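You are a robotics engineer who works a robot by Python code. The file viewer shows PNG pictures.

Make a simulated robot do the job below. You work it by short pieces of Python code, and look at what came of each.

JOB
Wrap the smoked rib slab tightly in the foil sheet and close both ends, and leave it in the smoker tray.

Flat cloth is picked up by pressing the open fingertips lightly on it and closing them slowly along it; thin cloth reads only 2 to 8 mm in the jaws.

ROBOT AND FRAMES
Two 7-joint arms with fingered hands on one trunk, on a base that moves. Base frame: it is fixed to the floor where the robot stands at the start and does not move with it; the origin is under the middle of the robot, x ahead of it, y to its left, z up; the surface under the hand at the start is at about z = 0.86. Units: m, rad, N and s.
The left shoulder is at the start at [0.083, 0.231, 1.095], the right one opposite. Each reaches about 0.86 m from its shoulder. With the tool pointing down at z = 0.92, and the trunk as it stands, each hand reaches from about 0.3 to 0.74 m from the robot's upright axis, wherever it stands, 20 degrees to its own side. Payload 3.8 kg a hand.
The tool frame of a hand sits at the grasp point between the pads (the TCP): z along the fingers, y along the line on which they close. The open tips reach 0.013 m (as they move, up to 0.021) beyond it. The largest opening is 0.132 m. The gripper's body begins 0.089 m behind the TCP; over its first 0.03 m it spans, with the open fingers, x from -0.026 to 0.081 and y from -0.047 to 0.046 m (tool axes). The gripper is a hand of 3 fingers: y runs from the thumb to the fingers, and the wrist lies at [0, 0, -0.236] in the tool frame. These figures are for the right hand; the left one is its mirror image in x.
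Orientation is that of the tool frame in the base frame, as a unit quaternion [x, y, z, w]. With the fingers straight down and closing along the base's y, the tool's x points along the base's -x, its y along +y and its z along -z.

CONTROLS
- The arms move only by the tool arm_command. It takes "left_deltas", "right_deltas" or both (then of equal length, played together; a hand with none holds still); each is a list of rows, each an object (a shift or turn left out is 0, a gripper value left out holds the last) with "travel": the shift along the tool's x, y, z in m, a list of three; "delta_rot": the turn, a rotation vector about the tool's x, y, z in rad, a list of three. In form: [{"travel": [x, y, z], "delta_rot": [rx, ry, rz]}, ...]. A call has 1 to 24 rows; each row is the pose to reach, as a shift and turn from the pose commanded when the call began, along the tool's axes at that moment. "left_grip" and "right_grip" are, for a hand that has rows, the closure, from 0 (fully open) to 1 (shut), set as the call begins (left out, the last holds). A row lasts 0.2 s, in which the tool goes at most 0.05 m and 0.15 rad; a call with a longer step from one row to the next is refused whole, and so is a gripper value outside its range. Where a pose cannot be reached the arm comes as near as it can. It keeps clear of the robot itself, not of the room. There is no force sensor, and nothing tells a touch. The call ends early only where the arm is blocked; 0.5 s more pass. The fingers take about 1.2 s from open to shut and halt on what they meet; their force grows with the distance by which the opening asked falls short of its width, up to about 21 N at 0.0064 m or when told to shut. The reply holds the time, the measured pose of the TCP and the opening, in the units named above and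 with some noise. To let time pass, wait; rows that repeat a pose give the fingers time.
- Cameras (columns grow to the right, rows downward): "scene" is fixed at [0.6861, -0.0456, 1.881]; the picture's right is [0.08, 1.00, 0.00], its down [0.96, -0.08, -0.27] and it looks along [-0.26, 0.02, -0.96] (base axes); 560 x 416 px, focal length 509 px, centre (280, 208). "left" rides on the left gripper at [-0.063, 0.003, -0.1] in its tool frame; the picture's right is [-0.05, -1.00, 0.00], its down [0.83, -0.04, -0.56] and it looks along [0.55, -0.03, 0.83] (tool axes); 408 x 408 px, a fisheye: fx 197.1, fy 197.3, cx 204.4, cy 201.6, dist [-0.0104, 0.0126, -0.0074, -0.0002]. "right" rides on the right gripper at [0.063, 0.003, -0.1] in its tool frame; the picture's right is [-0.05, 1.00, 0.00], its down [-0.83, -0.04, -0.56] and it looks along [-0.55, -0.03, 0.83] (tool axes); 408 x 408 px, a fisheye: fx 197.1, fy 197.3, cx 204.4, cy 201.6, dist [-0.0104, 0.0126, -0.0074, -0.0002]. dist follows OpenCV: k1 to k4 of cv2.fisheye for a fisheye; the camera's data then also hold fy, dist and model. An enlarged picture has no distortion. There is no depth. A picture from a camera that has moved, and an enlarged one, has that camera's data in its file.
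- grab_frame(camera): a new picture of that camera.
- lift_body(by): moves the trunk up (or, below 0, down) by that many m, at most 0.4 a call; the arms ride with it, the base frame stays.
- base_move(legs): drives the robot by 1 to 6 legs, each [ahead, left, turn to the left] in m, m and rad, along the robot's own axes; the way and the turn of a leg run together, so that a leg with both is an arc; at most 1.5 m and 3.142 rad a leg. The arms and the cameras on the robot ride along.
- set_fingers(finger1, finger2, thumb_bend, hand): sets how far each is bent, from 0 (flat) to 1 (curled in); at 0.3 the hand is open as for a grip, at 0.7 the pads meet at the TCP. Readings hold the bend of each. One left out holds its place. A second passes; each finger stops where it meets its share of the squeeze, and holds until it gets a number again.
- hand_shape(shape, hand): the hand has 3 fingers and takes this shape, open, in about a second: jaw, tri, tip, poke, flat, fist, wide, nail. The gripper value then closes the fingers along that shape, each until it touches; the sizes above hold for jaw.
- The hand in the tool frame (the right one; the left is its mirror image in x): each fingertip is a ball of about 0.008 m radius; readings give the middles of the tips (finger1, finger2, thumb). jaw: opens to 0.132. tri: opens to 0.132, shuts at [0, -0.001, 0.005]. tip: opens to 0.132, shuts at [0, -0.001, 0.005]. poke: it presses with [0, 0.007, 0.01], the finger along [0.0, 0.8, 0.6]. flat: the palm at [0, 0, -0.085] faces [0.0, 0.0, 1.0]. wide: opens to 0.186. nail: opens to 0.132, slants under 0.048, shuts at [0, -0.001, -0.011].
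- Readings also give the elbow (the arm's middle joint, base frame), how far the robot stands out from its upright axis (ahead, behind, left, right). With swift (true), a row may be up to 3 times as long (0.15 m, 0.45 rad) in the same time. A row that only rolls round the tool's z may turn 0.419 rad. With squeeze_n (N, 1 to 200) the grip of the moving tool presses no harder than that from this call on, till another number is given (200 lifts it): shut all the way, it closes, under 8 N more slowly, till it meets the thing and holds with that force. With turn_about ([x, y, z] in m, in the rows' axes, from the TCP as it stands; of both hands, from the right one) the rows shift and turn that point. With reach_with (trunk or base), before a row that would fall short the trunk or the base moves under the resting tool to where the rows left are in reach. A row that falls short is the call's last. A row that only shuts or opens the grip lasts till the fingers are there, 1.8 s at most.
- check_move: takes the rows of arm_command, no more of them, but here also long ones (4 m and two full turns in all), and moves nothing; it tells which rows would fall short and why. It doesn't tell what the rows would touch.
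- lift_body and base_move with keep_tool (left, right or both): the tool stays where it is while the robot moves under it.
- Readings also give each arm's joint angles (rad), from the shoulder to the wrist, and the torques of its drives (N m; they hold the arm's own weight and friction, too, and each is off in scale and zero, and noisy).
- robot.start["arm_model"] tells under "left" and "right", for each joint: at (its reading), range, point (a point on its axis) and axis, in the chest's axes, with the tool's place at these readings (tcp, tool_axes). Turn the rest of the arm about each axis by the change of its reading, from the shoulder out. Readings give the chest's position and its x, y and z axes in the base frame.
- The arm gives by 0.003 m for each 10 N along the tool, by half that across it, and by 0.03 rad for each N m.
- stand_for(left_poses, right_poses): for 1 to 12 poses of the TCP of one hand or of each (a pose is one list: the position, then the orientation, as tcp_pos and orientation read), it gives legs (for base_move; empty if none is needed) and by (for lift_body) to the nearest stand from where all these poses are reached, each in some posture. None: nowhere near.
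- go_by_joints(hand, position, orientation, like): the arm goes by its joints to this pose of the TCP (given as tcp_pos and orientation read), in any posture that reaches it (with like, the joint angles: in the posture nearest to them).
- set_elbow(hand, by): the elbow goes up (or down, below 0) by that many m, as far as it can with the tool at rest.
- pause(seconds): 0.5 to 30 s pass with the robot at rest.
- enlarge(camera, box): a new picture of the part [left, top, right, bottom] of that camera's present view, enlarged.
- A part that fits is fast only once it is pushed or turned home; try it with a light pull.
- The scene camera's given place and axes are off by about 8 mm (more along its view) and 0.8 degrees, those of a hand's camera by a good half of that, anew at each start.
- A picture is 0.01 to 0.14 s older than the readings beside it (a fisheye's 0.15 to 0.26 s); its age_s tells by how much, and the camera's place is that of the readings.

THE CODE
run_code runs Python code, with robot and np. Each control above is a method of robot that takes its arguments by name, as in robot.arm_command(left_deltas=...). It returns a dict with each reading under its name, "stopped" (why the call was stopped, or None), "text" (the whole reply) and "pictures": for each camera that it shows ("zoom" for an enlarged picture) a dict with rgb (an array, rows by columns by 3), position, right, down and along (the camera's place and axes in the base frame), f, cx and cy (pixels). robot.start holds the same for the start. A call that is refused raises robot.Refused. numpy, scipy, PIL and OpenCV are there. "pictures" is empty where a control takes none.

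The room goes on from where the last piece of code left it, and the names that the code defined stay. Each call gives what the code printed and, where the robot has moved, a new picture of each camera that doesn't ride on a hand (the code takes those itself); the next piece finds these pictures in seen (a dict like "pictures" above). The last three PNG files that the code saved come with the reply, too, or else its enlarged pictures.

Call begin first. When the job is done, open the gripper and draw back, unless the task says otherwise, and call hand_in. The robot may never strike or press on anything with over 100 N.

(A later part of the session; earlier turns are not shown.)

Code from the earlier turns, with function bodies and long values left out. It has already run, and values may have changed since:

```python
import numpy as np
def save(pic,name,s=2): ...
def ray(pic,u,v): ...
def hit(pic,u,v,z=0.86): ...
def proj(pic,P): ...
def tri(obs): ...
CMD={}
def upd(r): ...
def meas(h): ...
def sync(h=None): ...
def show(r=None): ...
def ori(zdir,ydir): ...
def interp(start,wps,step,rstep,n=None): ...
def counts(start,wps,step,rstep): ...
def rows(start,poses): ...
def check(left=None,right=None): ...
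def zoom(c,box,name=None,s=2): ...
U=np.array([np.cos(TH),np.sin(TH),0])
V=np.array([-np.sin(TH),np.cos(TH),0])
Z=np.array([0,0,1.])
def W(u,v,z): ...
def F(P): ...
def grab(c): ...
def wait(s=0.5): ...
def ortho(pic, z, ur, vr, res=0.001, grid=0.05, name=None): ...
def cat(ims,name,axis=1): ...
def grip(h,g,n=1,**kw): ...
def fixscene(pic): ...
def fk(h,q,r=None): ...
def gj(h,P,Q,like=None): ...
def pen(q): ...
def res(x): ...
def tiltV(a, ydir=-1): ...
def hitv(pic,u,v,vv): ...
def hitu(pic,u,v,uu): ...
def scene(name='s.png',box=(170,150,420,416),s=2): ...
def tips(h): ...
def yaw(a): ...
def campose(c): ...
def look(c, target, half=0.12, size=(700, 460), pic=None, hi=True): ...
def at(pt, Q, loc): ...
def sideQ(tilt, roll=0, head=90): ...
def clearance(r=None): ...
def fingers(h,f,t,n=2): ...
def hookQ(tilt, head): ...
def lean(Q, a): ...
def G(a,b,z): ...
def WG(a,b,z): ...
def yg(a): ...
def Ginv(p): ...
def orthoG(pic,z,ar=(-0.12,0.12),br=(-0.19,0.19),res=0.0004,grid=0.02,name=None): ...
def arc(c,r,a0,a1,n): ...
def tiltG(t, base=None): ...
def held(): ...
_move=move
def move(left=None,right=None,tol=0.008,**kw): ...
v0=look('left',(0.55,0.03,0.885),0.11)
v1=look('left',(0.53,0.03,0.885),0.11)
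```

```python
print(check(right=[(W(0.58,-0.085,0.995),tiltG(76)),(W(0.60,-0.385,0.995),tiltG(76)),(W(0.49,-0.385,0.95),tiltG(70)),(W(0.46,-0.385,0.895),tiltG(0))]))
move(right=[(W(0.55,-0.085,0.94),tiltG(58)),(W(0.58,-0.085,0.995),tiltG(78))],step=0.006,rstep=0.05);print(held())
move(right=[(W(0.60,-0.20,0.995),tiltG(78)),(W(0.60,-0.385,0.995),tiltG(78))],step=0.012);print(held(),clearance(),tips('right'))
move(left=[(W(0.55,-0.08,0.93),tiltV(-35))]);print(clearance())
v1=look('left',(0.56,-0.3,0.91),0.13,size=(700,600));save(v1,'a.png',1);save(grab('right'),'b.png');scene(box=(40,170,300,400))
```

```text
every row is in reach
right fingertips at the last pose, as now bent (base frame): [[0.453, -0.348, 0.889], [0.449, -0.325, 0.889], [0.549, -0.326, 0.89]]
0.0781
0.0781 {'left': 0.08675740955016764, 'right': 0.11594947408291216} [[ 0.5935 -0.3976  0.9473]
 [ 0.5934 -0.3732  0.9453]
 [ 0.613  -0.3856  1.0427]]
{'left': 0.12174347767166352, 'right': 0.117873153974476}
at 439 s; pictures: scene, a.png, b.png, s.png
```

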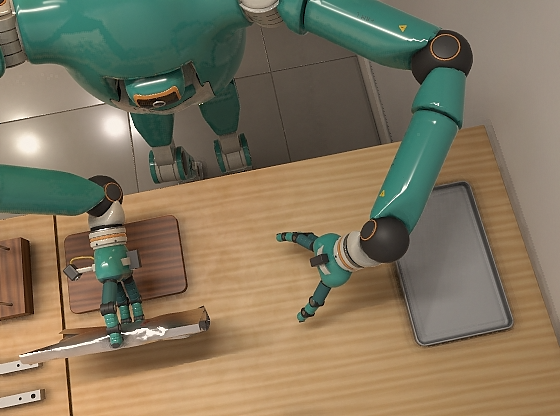

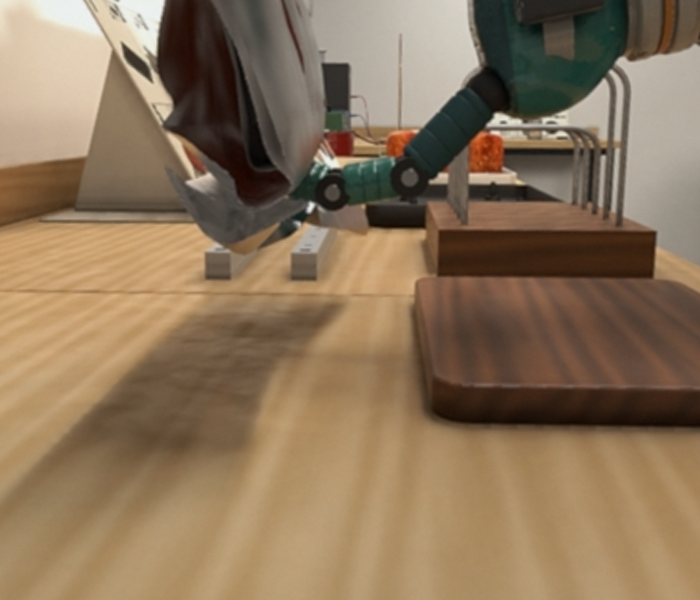

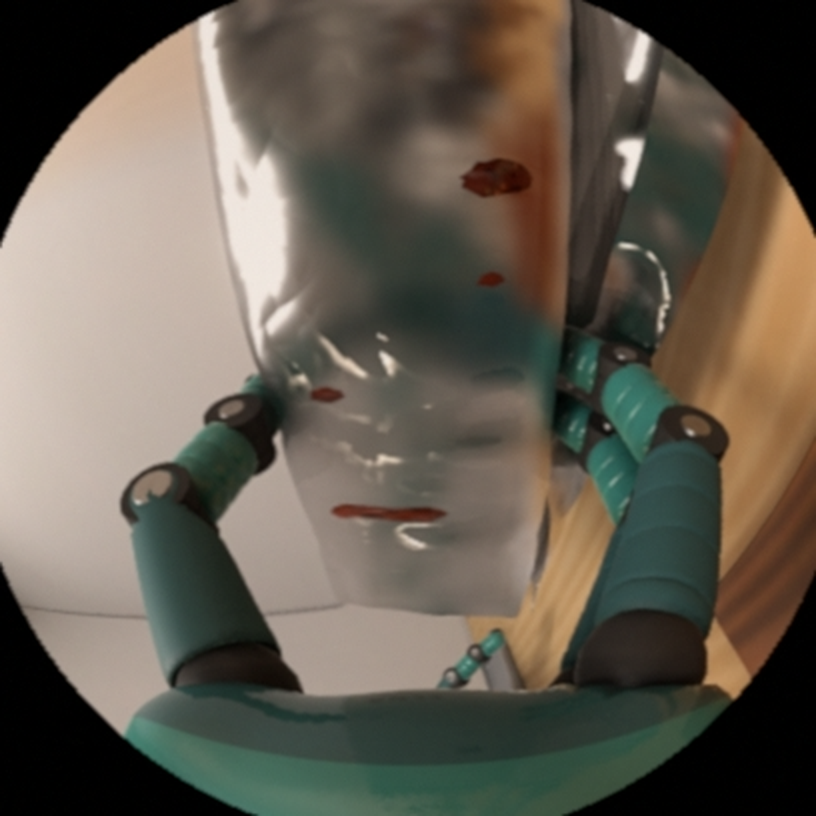

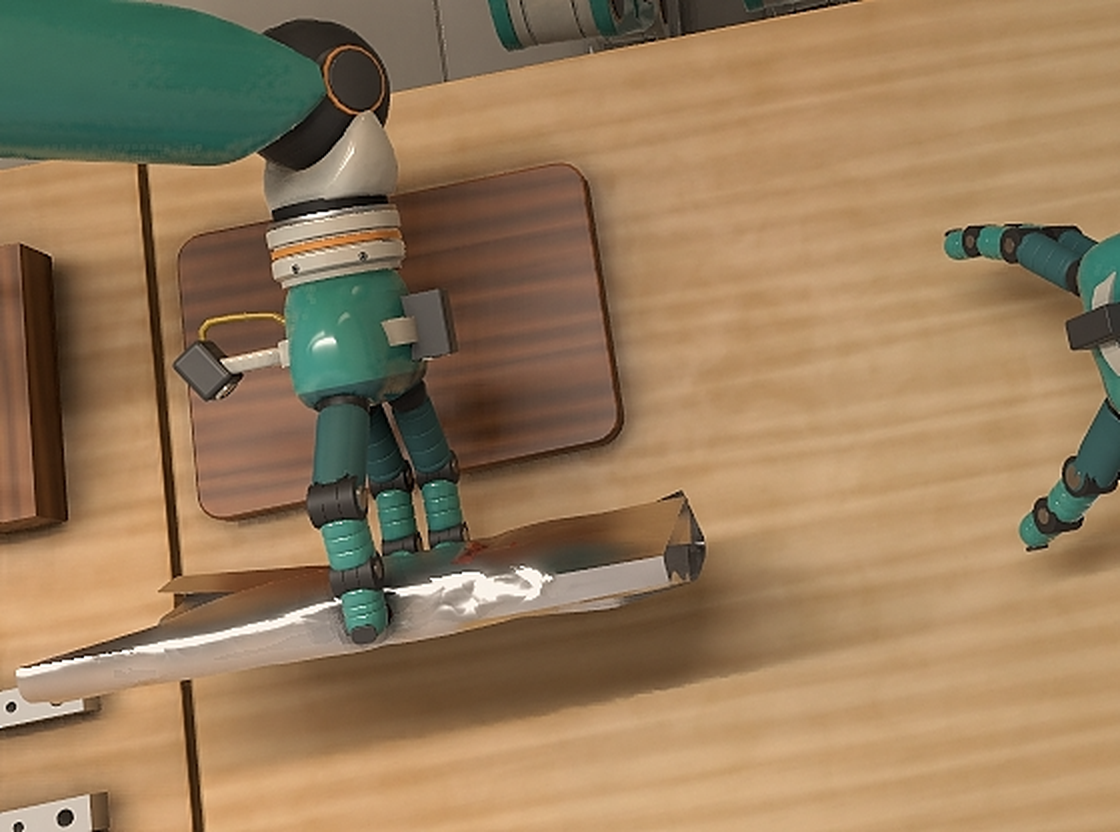

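```python
v1=look('left',(0.60,-0.26,0.97),0.11,size=(700,700))
h=np.radians(-125);d=U*np.cos(h)+V*np.sin(h)
Qv=ori(-Z*np.cos(np.radians(25))+d*np.sin(np.radians(25)),np.cross(d,Z))
print(F(Qv.as_matrix().T),check(left=[(W(0.66,-0.13,0.93),Qv)]))
save(v1,'a.png',1)
```

```text
[[-0.5198 -0.7424  0.4226]
 [-0.8192  0.5736  0.    ]
 [-0.2424 -0.3462 -0.9063]] left hand would fall short: row 1 (row 1: the arm is stretched; short by 0.011 m and 0.052 rad; the last pose is in reach with the trunk moved by -0.05 m; with reach_with the robot looks for a place from which the rows are in reach)
left fingertips at the last pose, as now bent (base frame): [[0.609, -0.015, 0.92], [0.599, -0.034, 0.93], [0.736, -0.096, 0.926]]
at 439 s; pictures: scene, a.png
```

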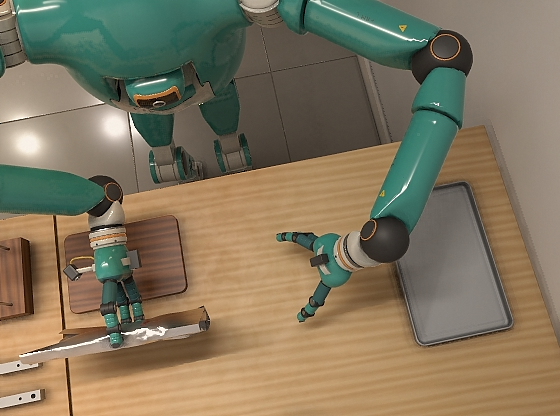

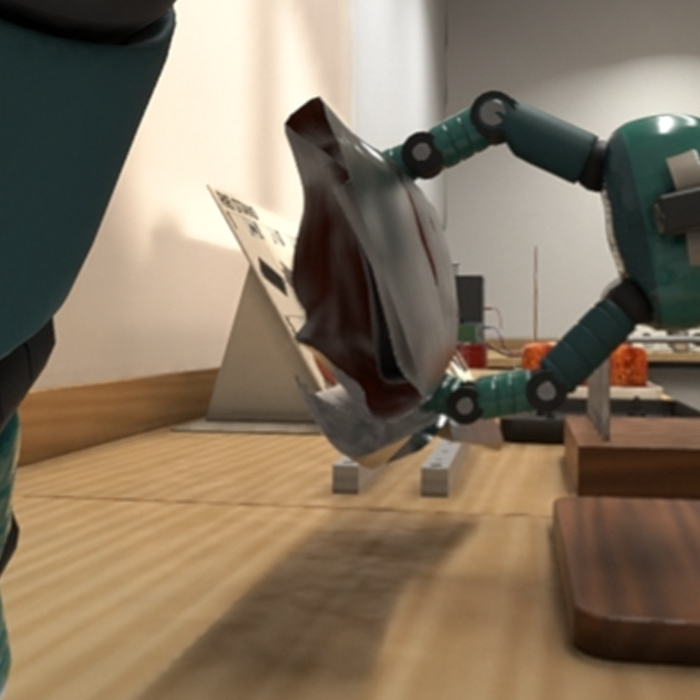

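```python
move(right=[(W(0.605,-0.36,0.985),tiltG(78)),(W(0.605,-0.36,0.948),tiltG(78))],step=0.006);print(held(),clearance(),tips('right'))
v0=look('left',(0.56,-0.33,0.89),0.11)
move(right=[(W(0.535,-0.36,0.946),tiltG(78))],step=0.004);print(held(),clearance(),tips('right'))
v1=look('left',(0.55,-0.33,0.89),0.11)
cat([v0,v1],'a.png');save(grab('right'),'b.png');scene(box=(40,170,300,400))
```

```text
0.0781 {'left': 0.12218489994004716, 'right': 0.11493229969371387} [[ 0.598  -0.371   0.9011]
 [ 0.5979 -0.3466  0.8991]
 [ 0.6174 -0.3589  0.9965]]
0.0781 {'left': 0.1216829665019708, 'right': 0.11945993942865395} [[ 0.5298 -0.3707  0.8979]
 [ 0.5297 -0.3463  0.8959]
 [ 0.5495 -0.3585  0.9933]]
at 446 s; pictures: scene, a.png, b.png, s.png
```

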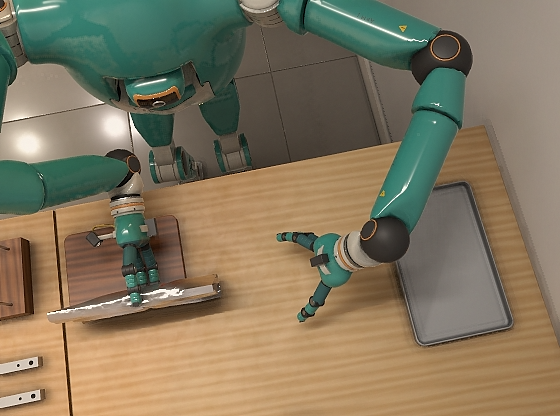

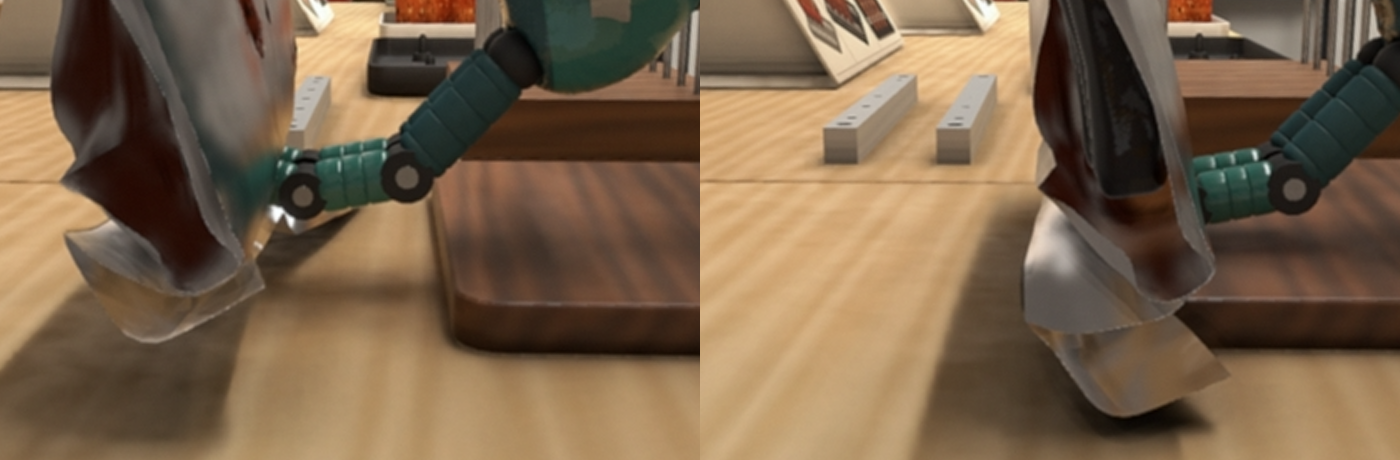

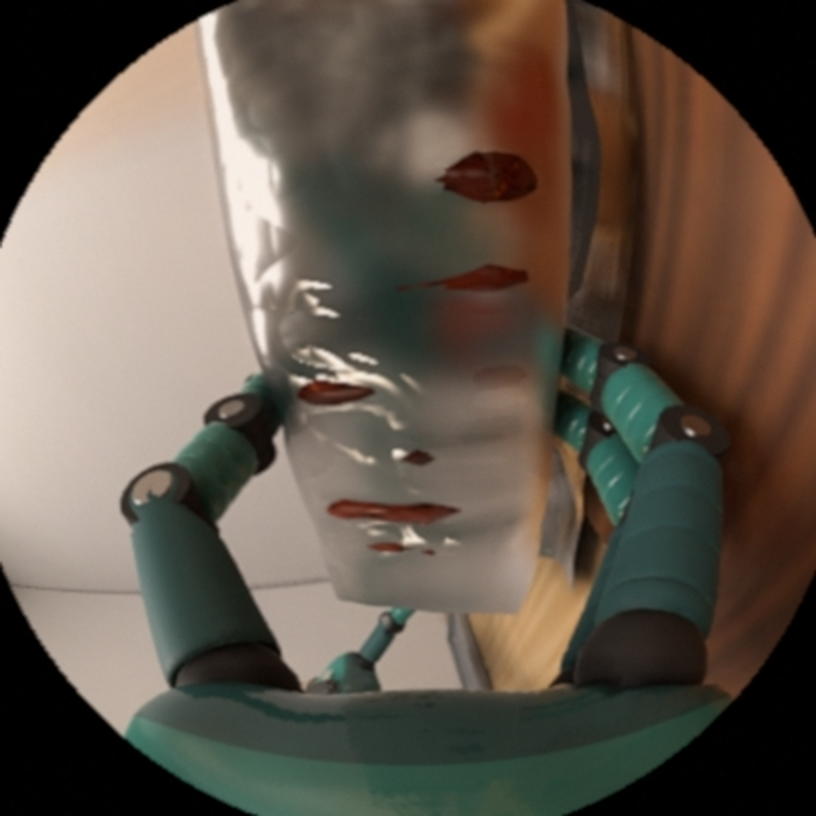

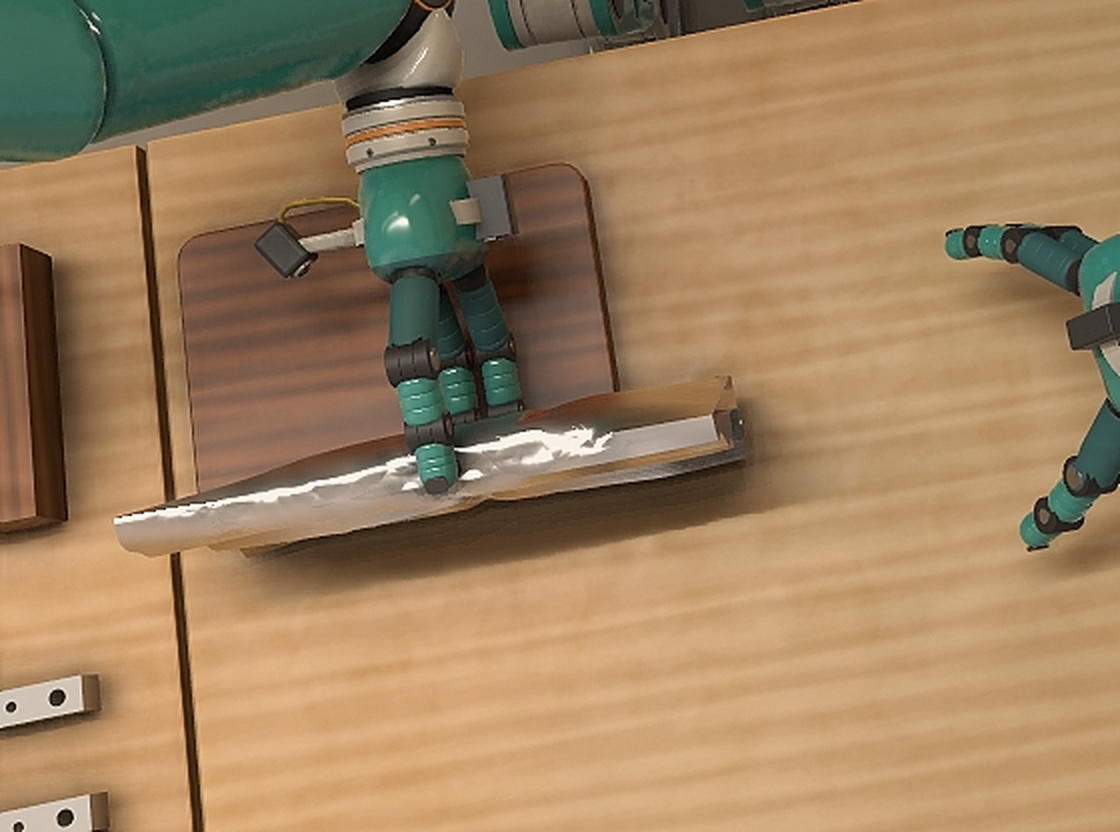

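```python
move(right=[(W(0.515,-0.36,0.944),tiltG(72)),(W(0.505,-0.36,0.931),tiltG(50))],step=0.004,rstep=0.04);print(held(),clearance(),tips('right'))
v0=look('left',(0.51,-0.26,0.895),0.10)
move(right=[(W(0.485,-0.36,0.909),tiltG(22)),(W(0.47,-0.36,0.893),tiltG(0))],step=0.004,rstep=0.04);print(held(),clearance(),tips('right'))
move(left=[(W(0.47,-0.08,0.925),tiltV(-35))])
v1=look('left',(0.47,-0.26,0.89),0.10)
cat([v0,v1],'a.png');save(grab('right'),'b.png');scene(box=(40,170,300,400))
```

```text
0.0783 {'left': 0.12050004433494393, 'right': 0.15159755213364945} [[ 0.4772 -0.3714  0.891 ]
 [ 0.4763 -0.347   0.8892]
 [ 0.5393 -0.3596  0.9661]]
0.0779 {'left': 0.12050484337470263, 'right': 0.1519807031745778} [[ 0.4219 -0.3722  0.888 ]
 [ 0.4211 -0.3476  0.8869]
 [ 0.5193 -0.36    0.8883]]
at 460 s; pictures: scene, a.png, b.png, s.png
```

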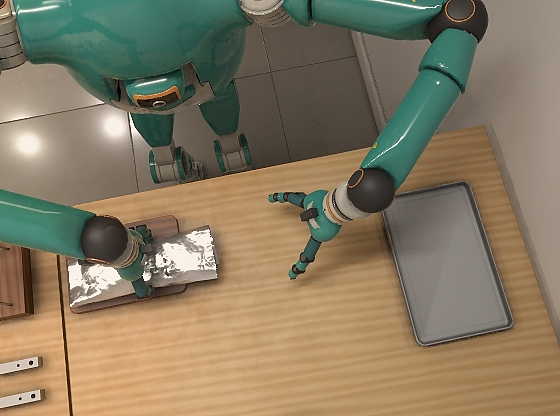

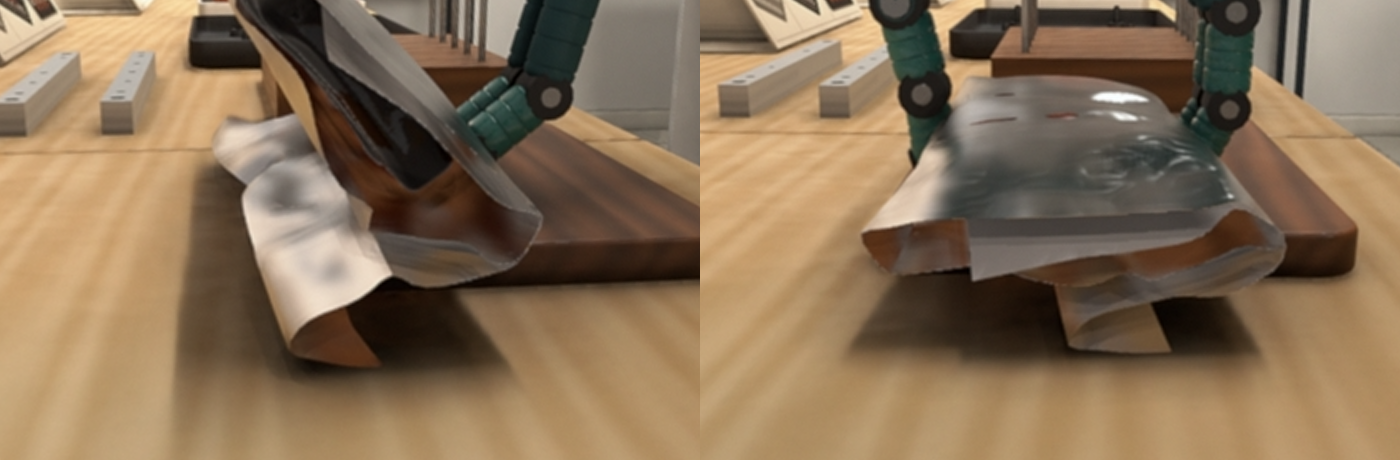

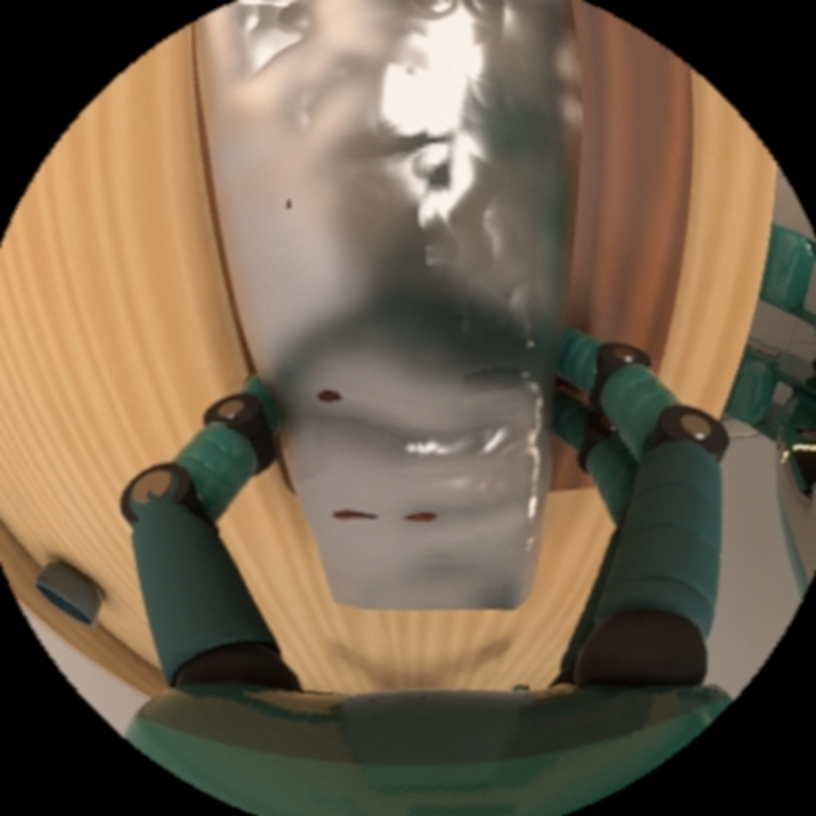

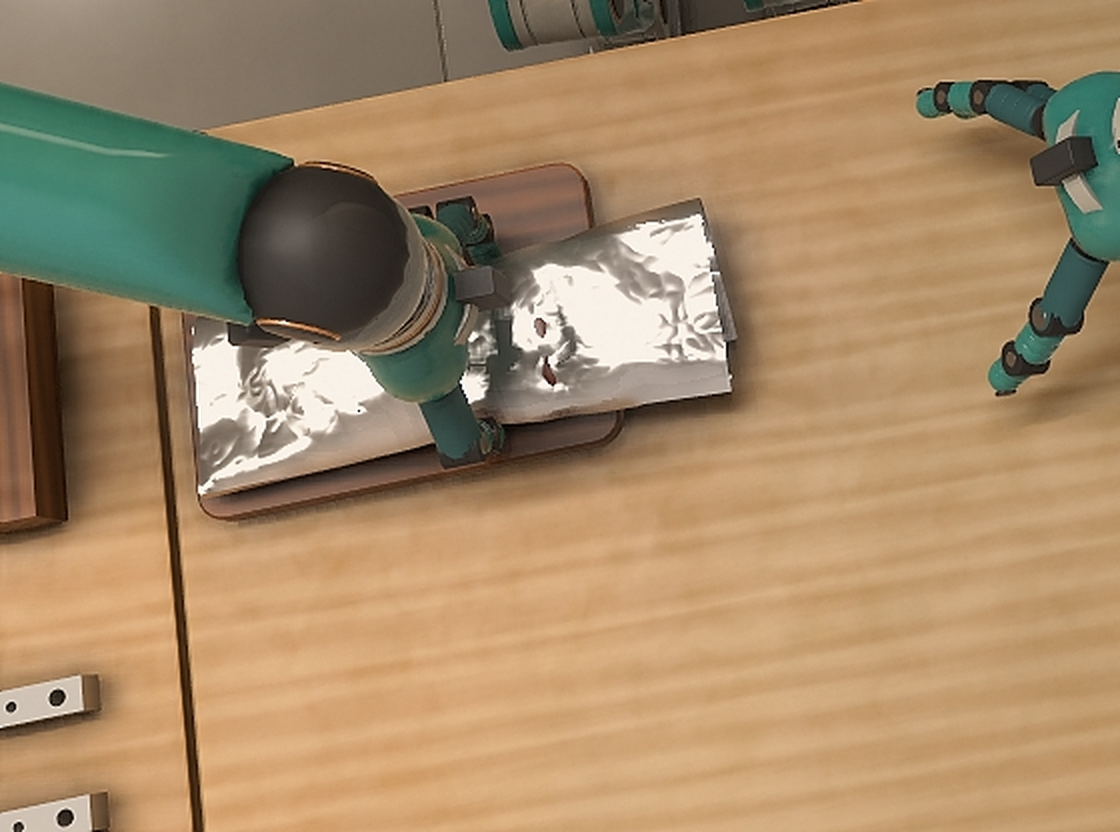

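```python
Qr=yaw(180)
for zz in (0.890,0.8875):
    r=move(right=[(W(0.47,-0.36,zz),Qr)],step=0.002);print(F(r['right_tcp_pos']),r['right_joint torques'],held())
move(right=[(W(0.47,-0.36,0.922),Qr)],step=0.005);print(held())
Qt=tiltV(-35)
move(left=[(W(0.47,-0.18,0.882),Qt)],lg=0.65,step=0.02,squeeze_n=200);print(tips('left'),clearance())
v0=look('left',(0.47,-0.24,0.90),0.09)
cat([v0],'a.png');save(grab('right'),'b.png')
```

```text
[ 0.4687 -0.3593  0.8912] [13.01, 2.73, 6.66, -2.06, -0.04, -0.27, -0.11] 0.0778
[ 0.469  -0.3573  0.8908] [12.01, 2.39, 4.91, -1.95, -0.47, -0.1, -0.13] 0.0778
0.0778
[[ 0.4386 -0.1748  0.8708]
 [ 0.4392 -0.194   0.8846]
 [ 0.5014 -0.1833  0.8789]] {'left': 0.13211726445212604, 'right': 0.16948273583116963}
at 470 s; pictures: scene, a.png, b.png
```

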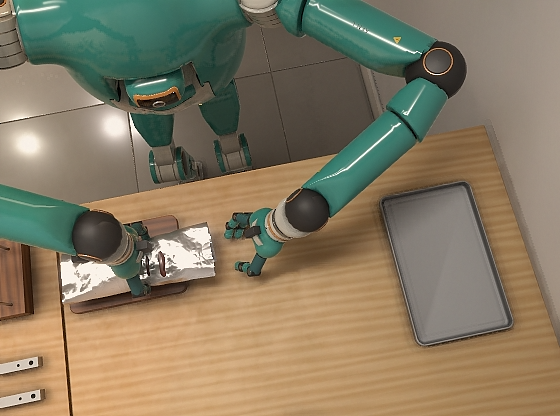

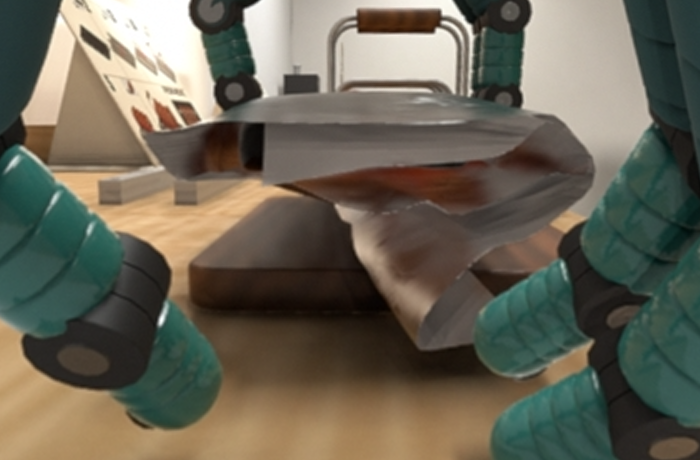

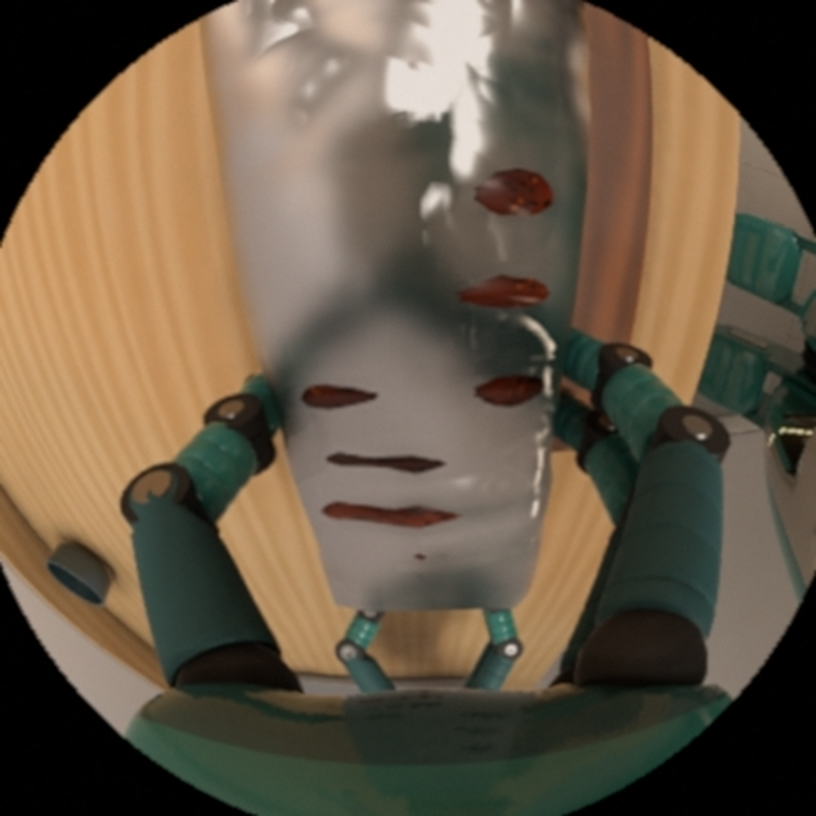

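```python
move(right=[(W(0.47,-0.36,0.936),Qr)],step=0.005);print(held())
move(left=[(W(0.472,-0.243,0.882),Qt)],step=0.008)
v0=look('left',(0.47,-0.25,0.90),0.09)
move(right=[(W(0.47,-0.36,0.8905),Qr)],step=0.004);print(held())
v1=look('left',(0.47,-0.25,0.90),0.09)
cat([v0,v1],'a.png');save(grab('right'),'b.png');scene(box=(60,200,280,330))
```

```text
0.0778
0.0778
at 477 s; pictures: scene, a.png, b.png, s.png
```

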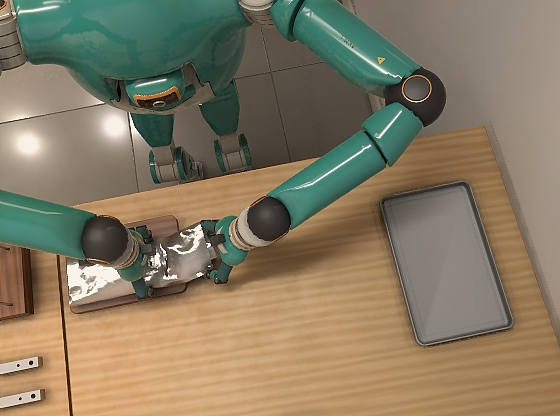

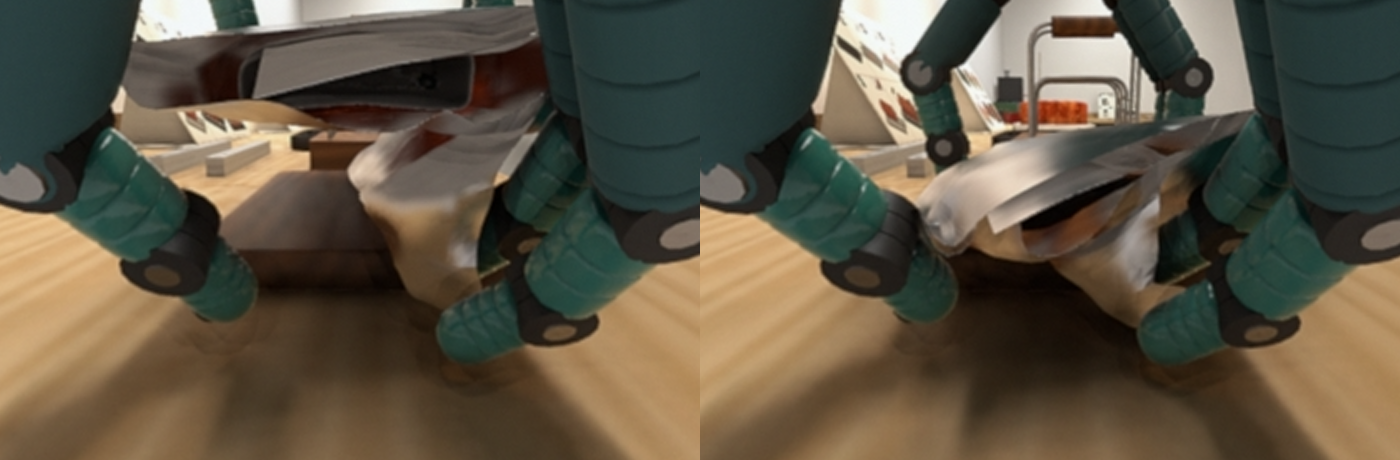

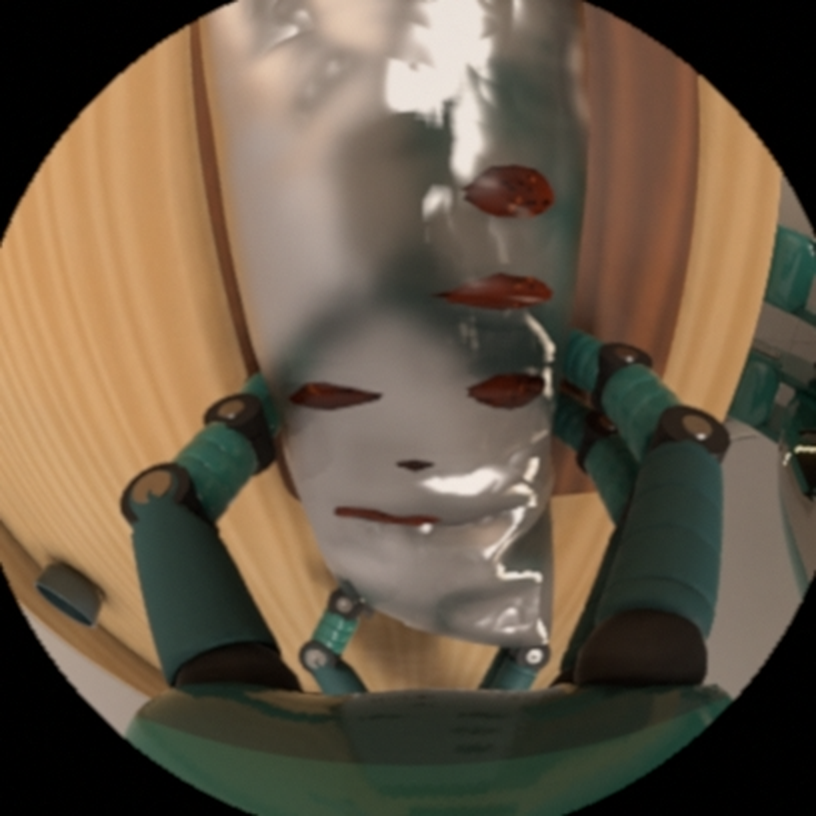

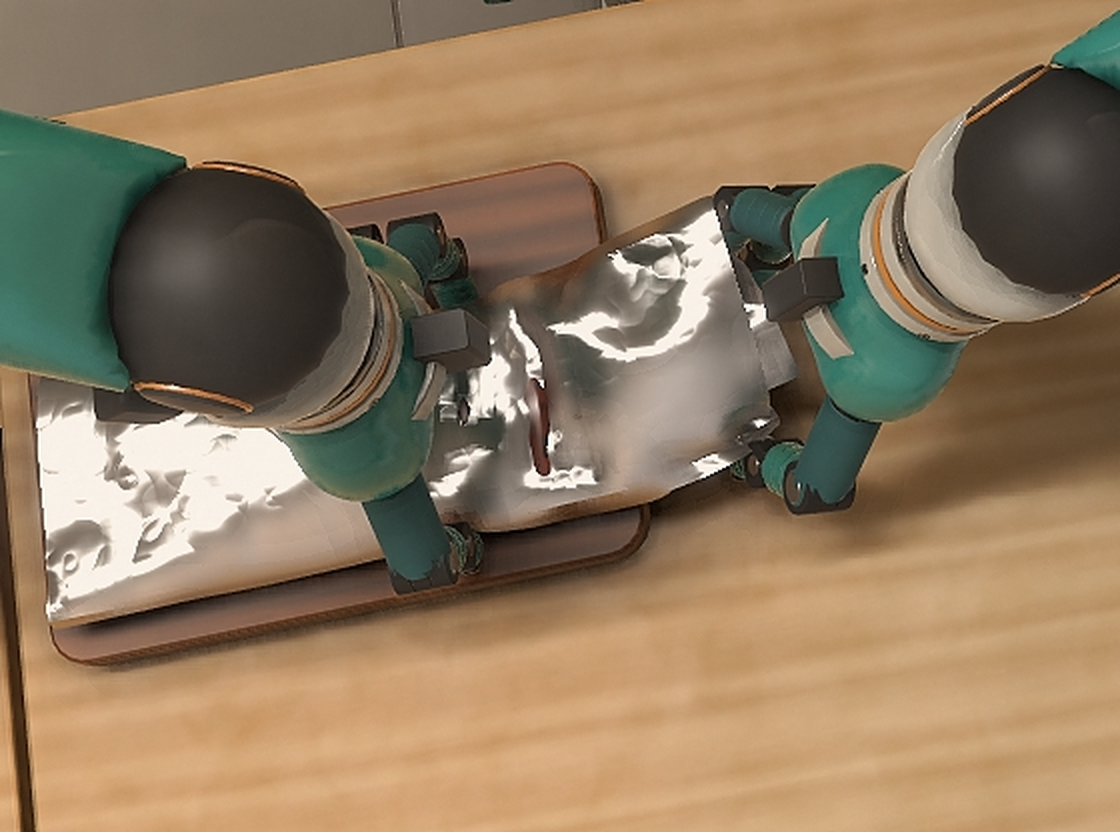

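```python
move(left=[(W(0.474,-0.252,0.884),Qt),(W(0.474,-0.255,0.897),Qt)],step=0.003,lg=0.72);print(tips('left'))
v0=look('left',(0.47,-0.27,0.91),0.09)
move(left=[(W(0.474,-0.260,0.910),Qt),(W(0.474,-0.268,0.922),Qt)],step=0.003);print(tips('left'),held())
v1=look('left',(0.47,-0.28,0.92),0.09)
cat([v0,v1],'a.png');save(grab('right'),'b.png');scene(box=(60,200,280,330))
```

```text
[[ 0.4574 -0.25    0.8858]
 [ 0.4577 -0.2707  0.8995]
 [ 0.4914 -0.2593  0.8941]]
[[ 0.4576 -0.2615  0.9118]
 [ 0.4571 -0.2823  0.9256]
 [ 0.4923 -0.2718  0.92  ]] 0.0778
at 481 s; pictures: scene, a.png, b.png, s.png
```

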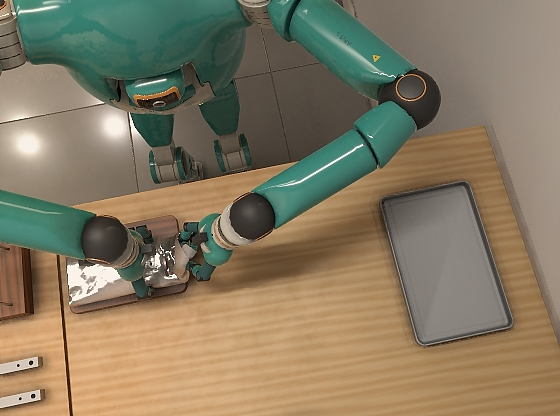

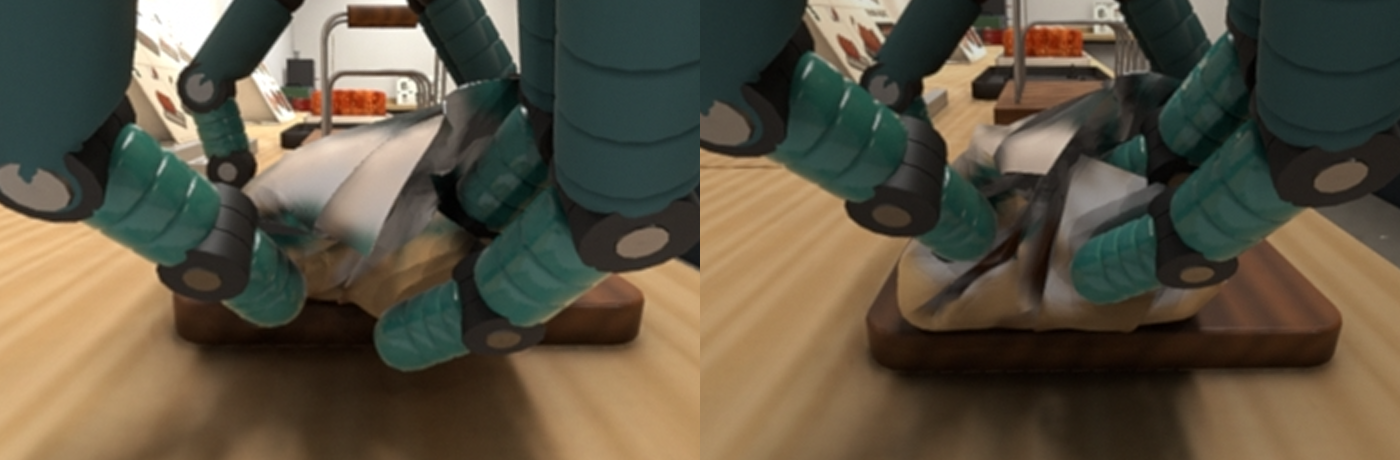

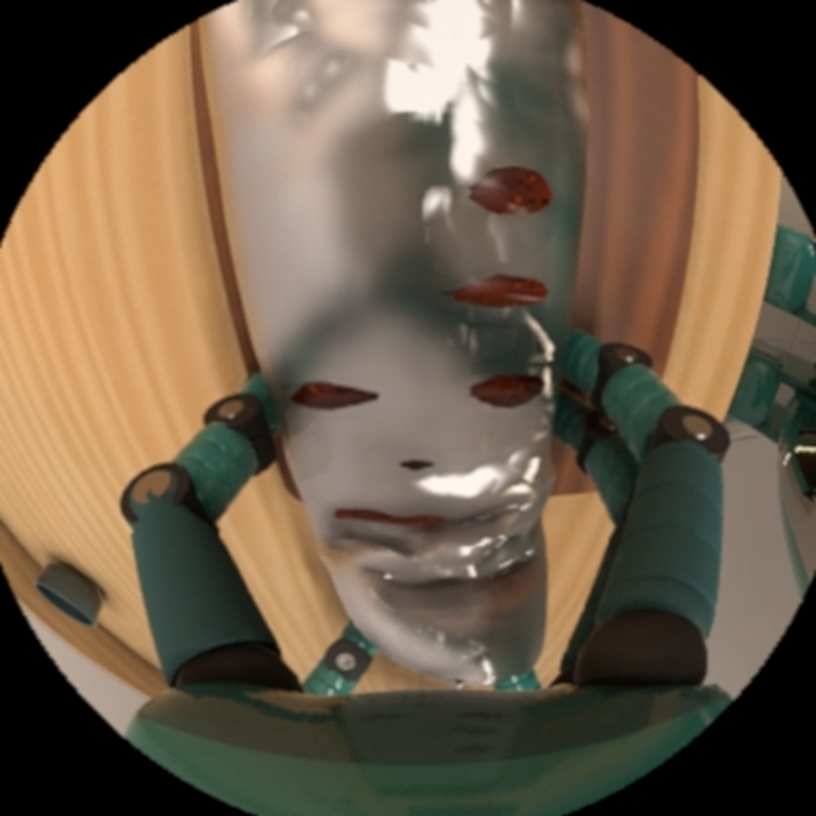

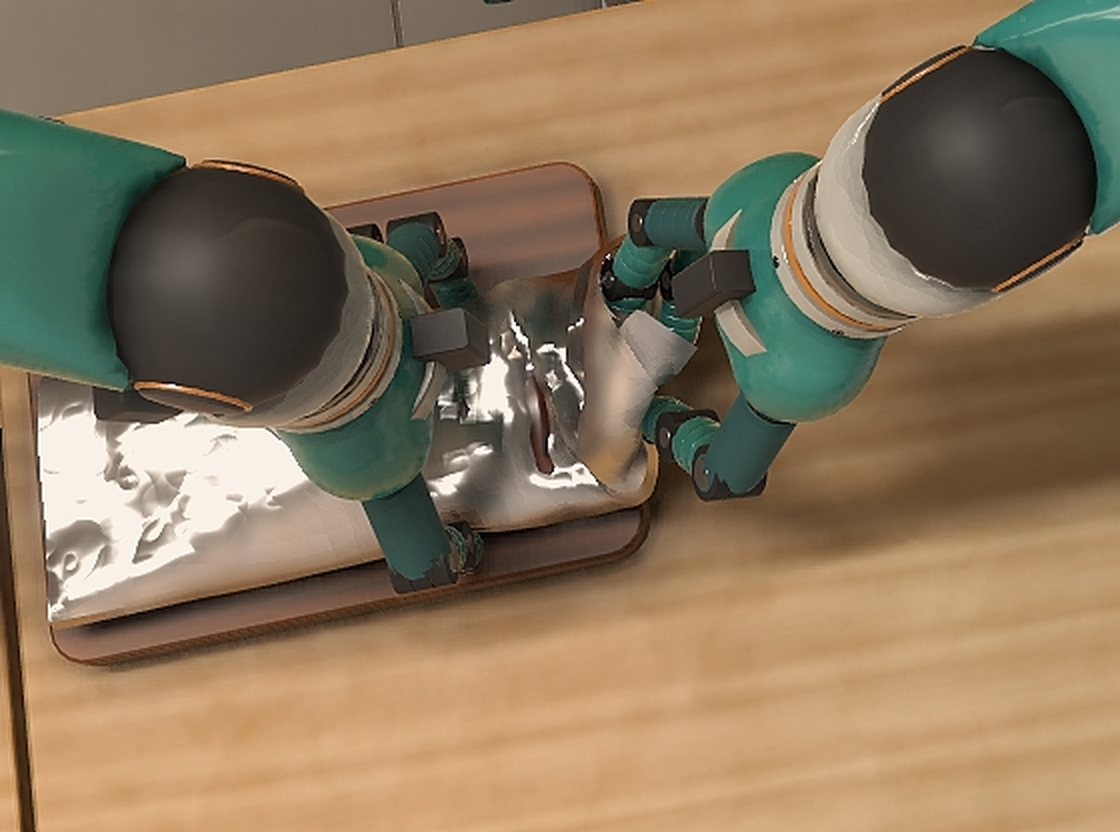

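```python
Qt2=tiltV(-28)
move(left=[(W(0.472,-0.282,0.930),Qt2),(W(0.470,-0.300,0.930),Qt2)],step=0.003,rstep=0.04);print(tips('left'),held())
v0=look('left',(0.47,-0.29,0.91),0.09)
for zz in (0.924,0.920,0.917):
    r=move(left=[(W(0.470,-0.300,zz),Qt2)],step=0.002);print(zz,F(r['left_tcp_pos']),r['left_joint torques'])
    if F(r['left_tcp_pos'])[2]-zz>0.003:break
v1=look('left',(0.47,-0.29,0.91),0.09)
move(left=[(W(0.470,-0.295,0.95),Qt2),(W(0.47,-0.15,0.95),Qt)],step=0.012);grip('left',0.0,2)
v2=look('left',(0.47,-0.29,0.90),0.09)
cat([v0,v1],'a.png');cat([v2,grab('right')],'b.png');scene(box=(60,200,280,330))
```

```text
[[ 0.4531 -0.2928  0.9207]
 [ 0.4525 -0.3151  0.9318]
 [ 0.4877 -0.304   0.9277]] 0.0778
0.924 [ 0.4712 -0.3022  0.9245] [15.14, 4.17, 6.14, -0.65, 0.08, -0.39, 0.02]
0.92 [ 0.4698 -0.3019  0.9226] [14.22, 3.83, 5.21, -0.66, -0.15, -0.22, -0.02]
0.917 [ 0.4704 -0.3029  0.9201] [13.2, 3.61, 4.32, -0.63, -0.17, -0.12, -0.06]
at 494 s; pictures: scene, a.png, b.png, s.png
```

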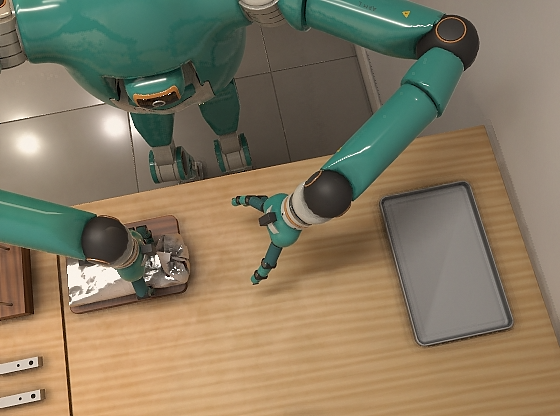

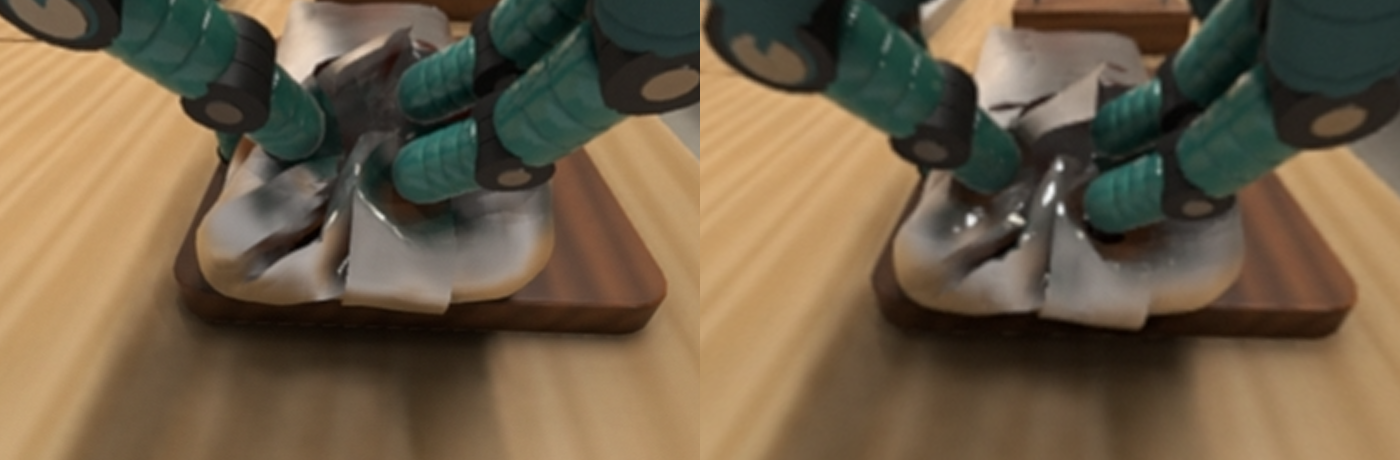

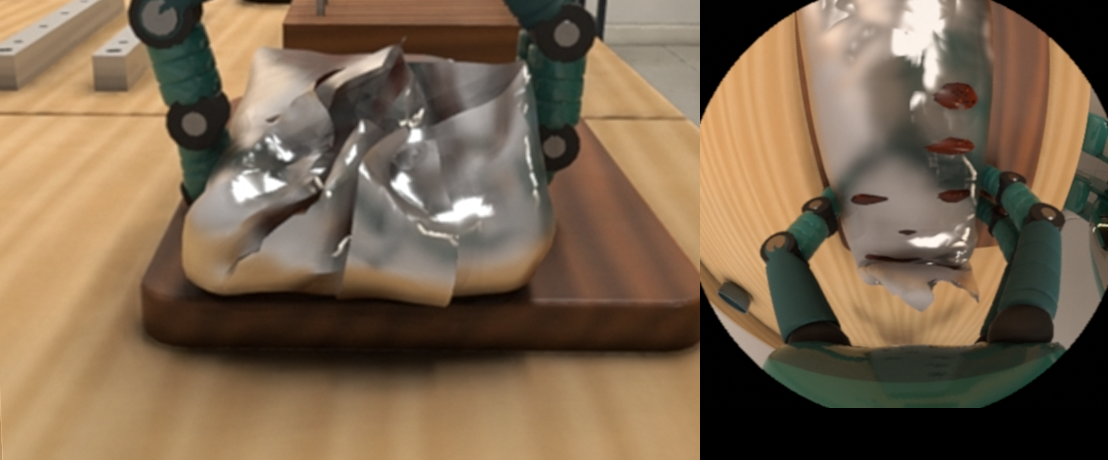

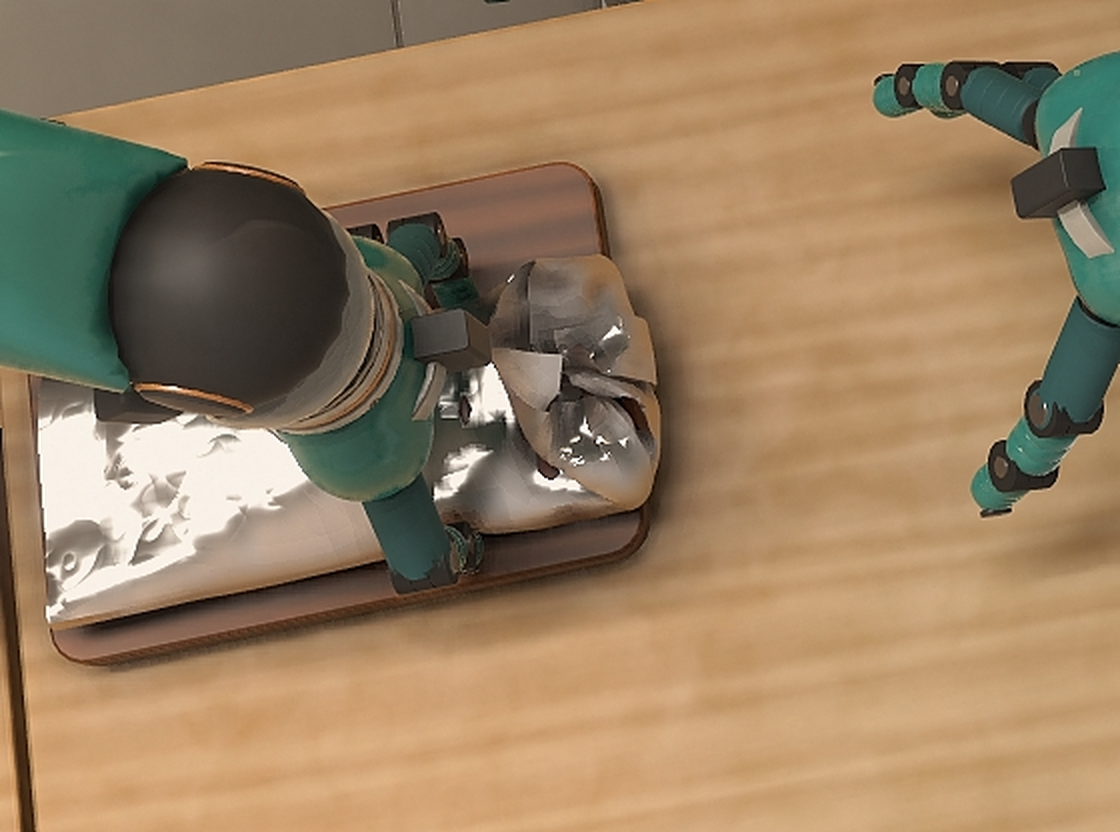

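```python
move(left=[(W(0.49,-0.245,0.905),tiltV(-40))],step=0.015)
v0=look('left',(0.478,-0.285,0.90),0.06,size=(700,560))
move(left=[(W(0.47,-0.235,0.96),tiltV(-15))],step=0.015)
v1=look('left',(0.472,-0.29,0.91),0.06,size=(700,560))
cat([v0,v1],'a.png');zoom('scene',(140,222,210,292),'b.png',2)
```

```text
at 498 s; pictures: scene, a.png, b.png
```

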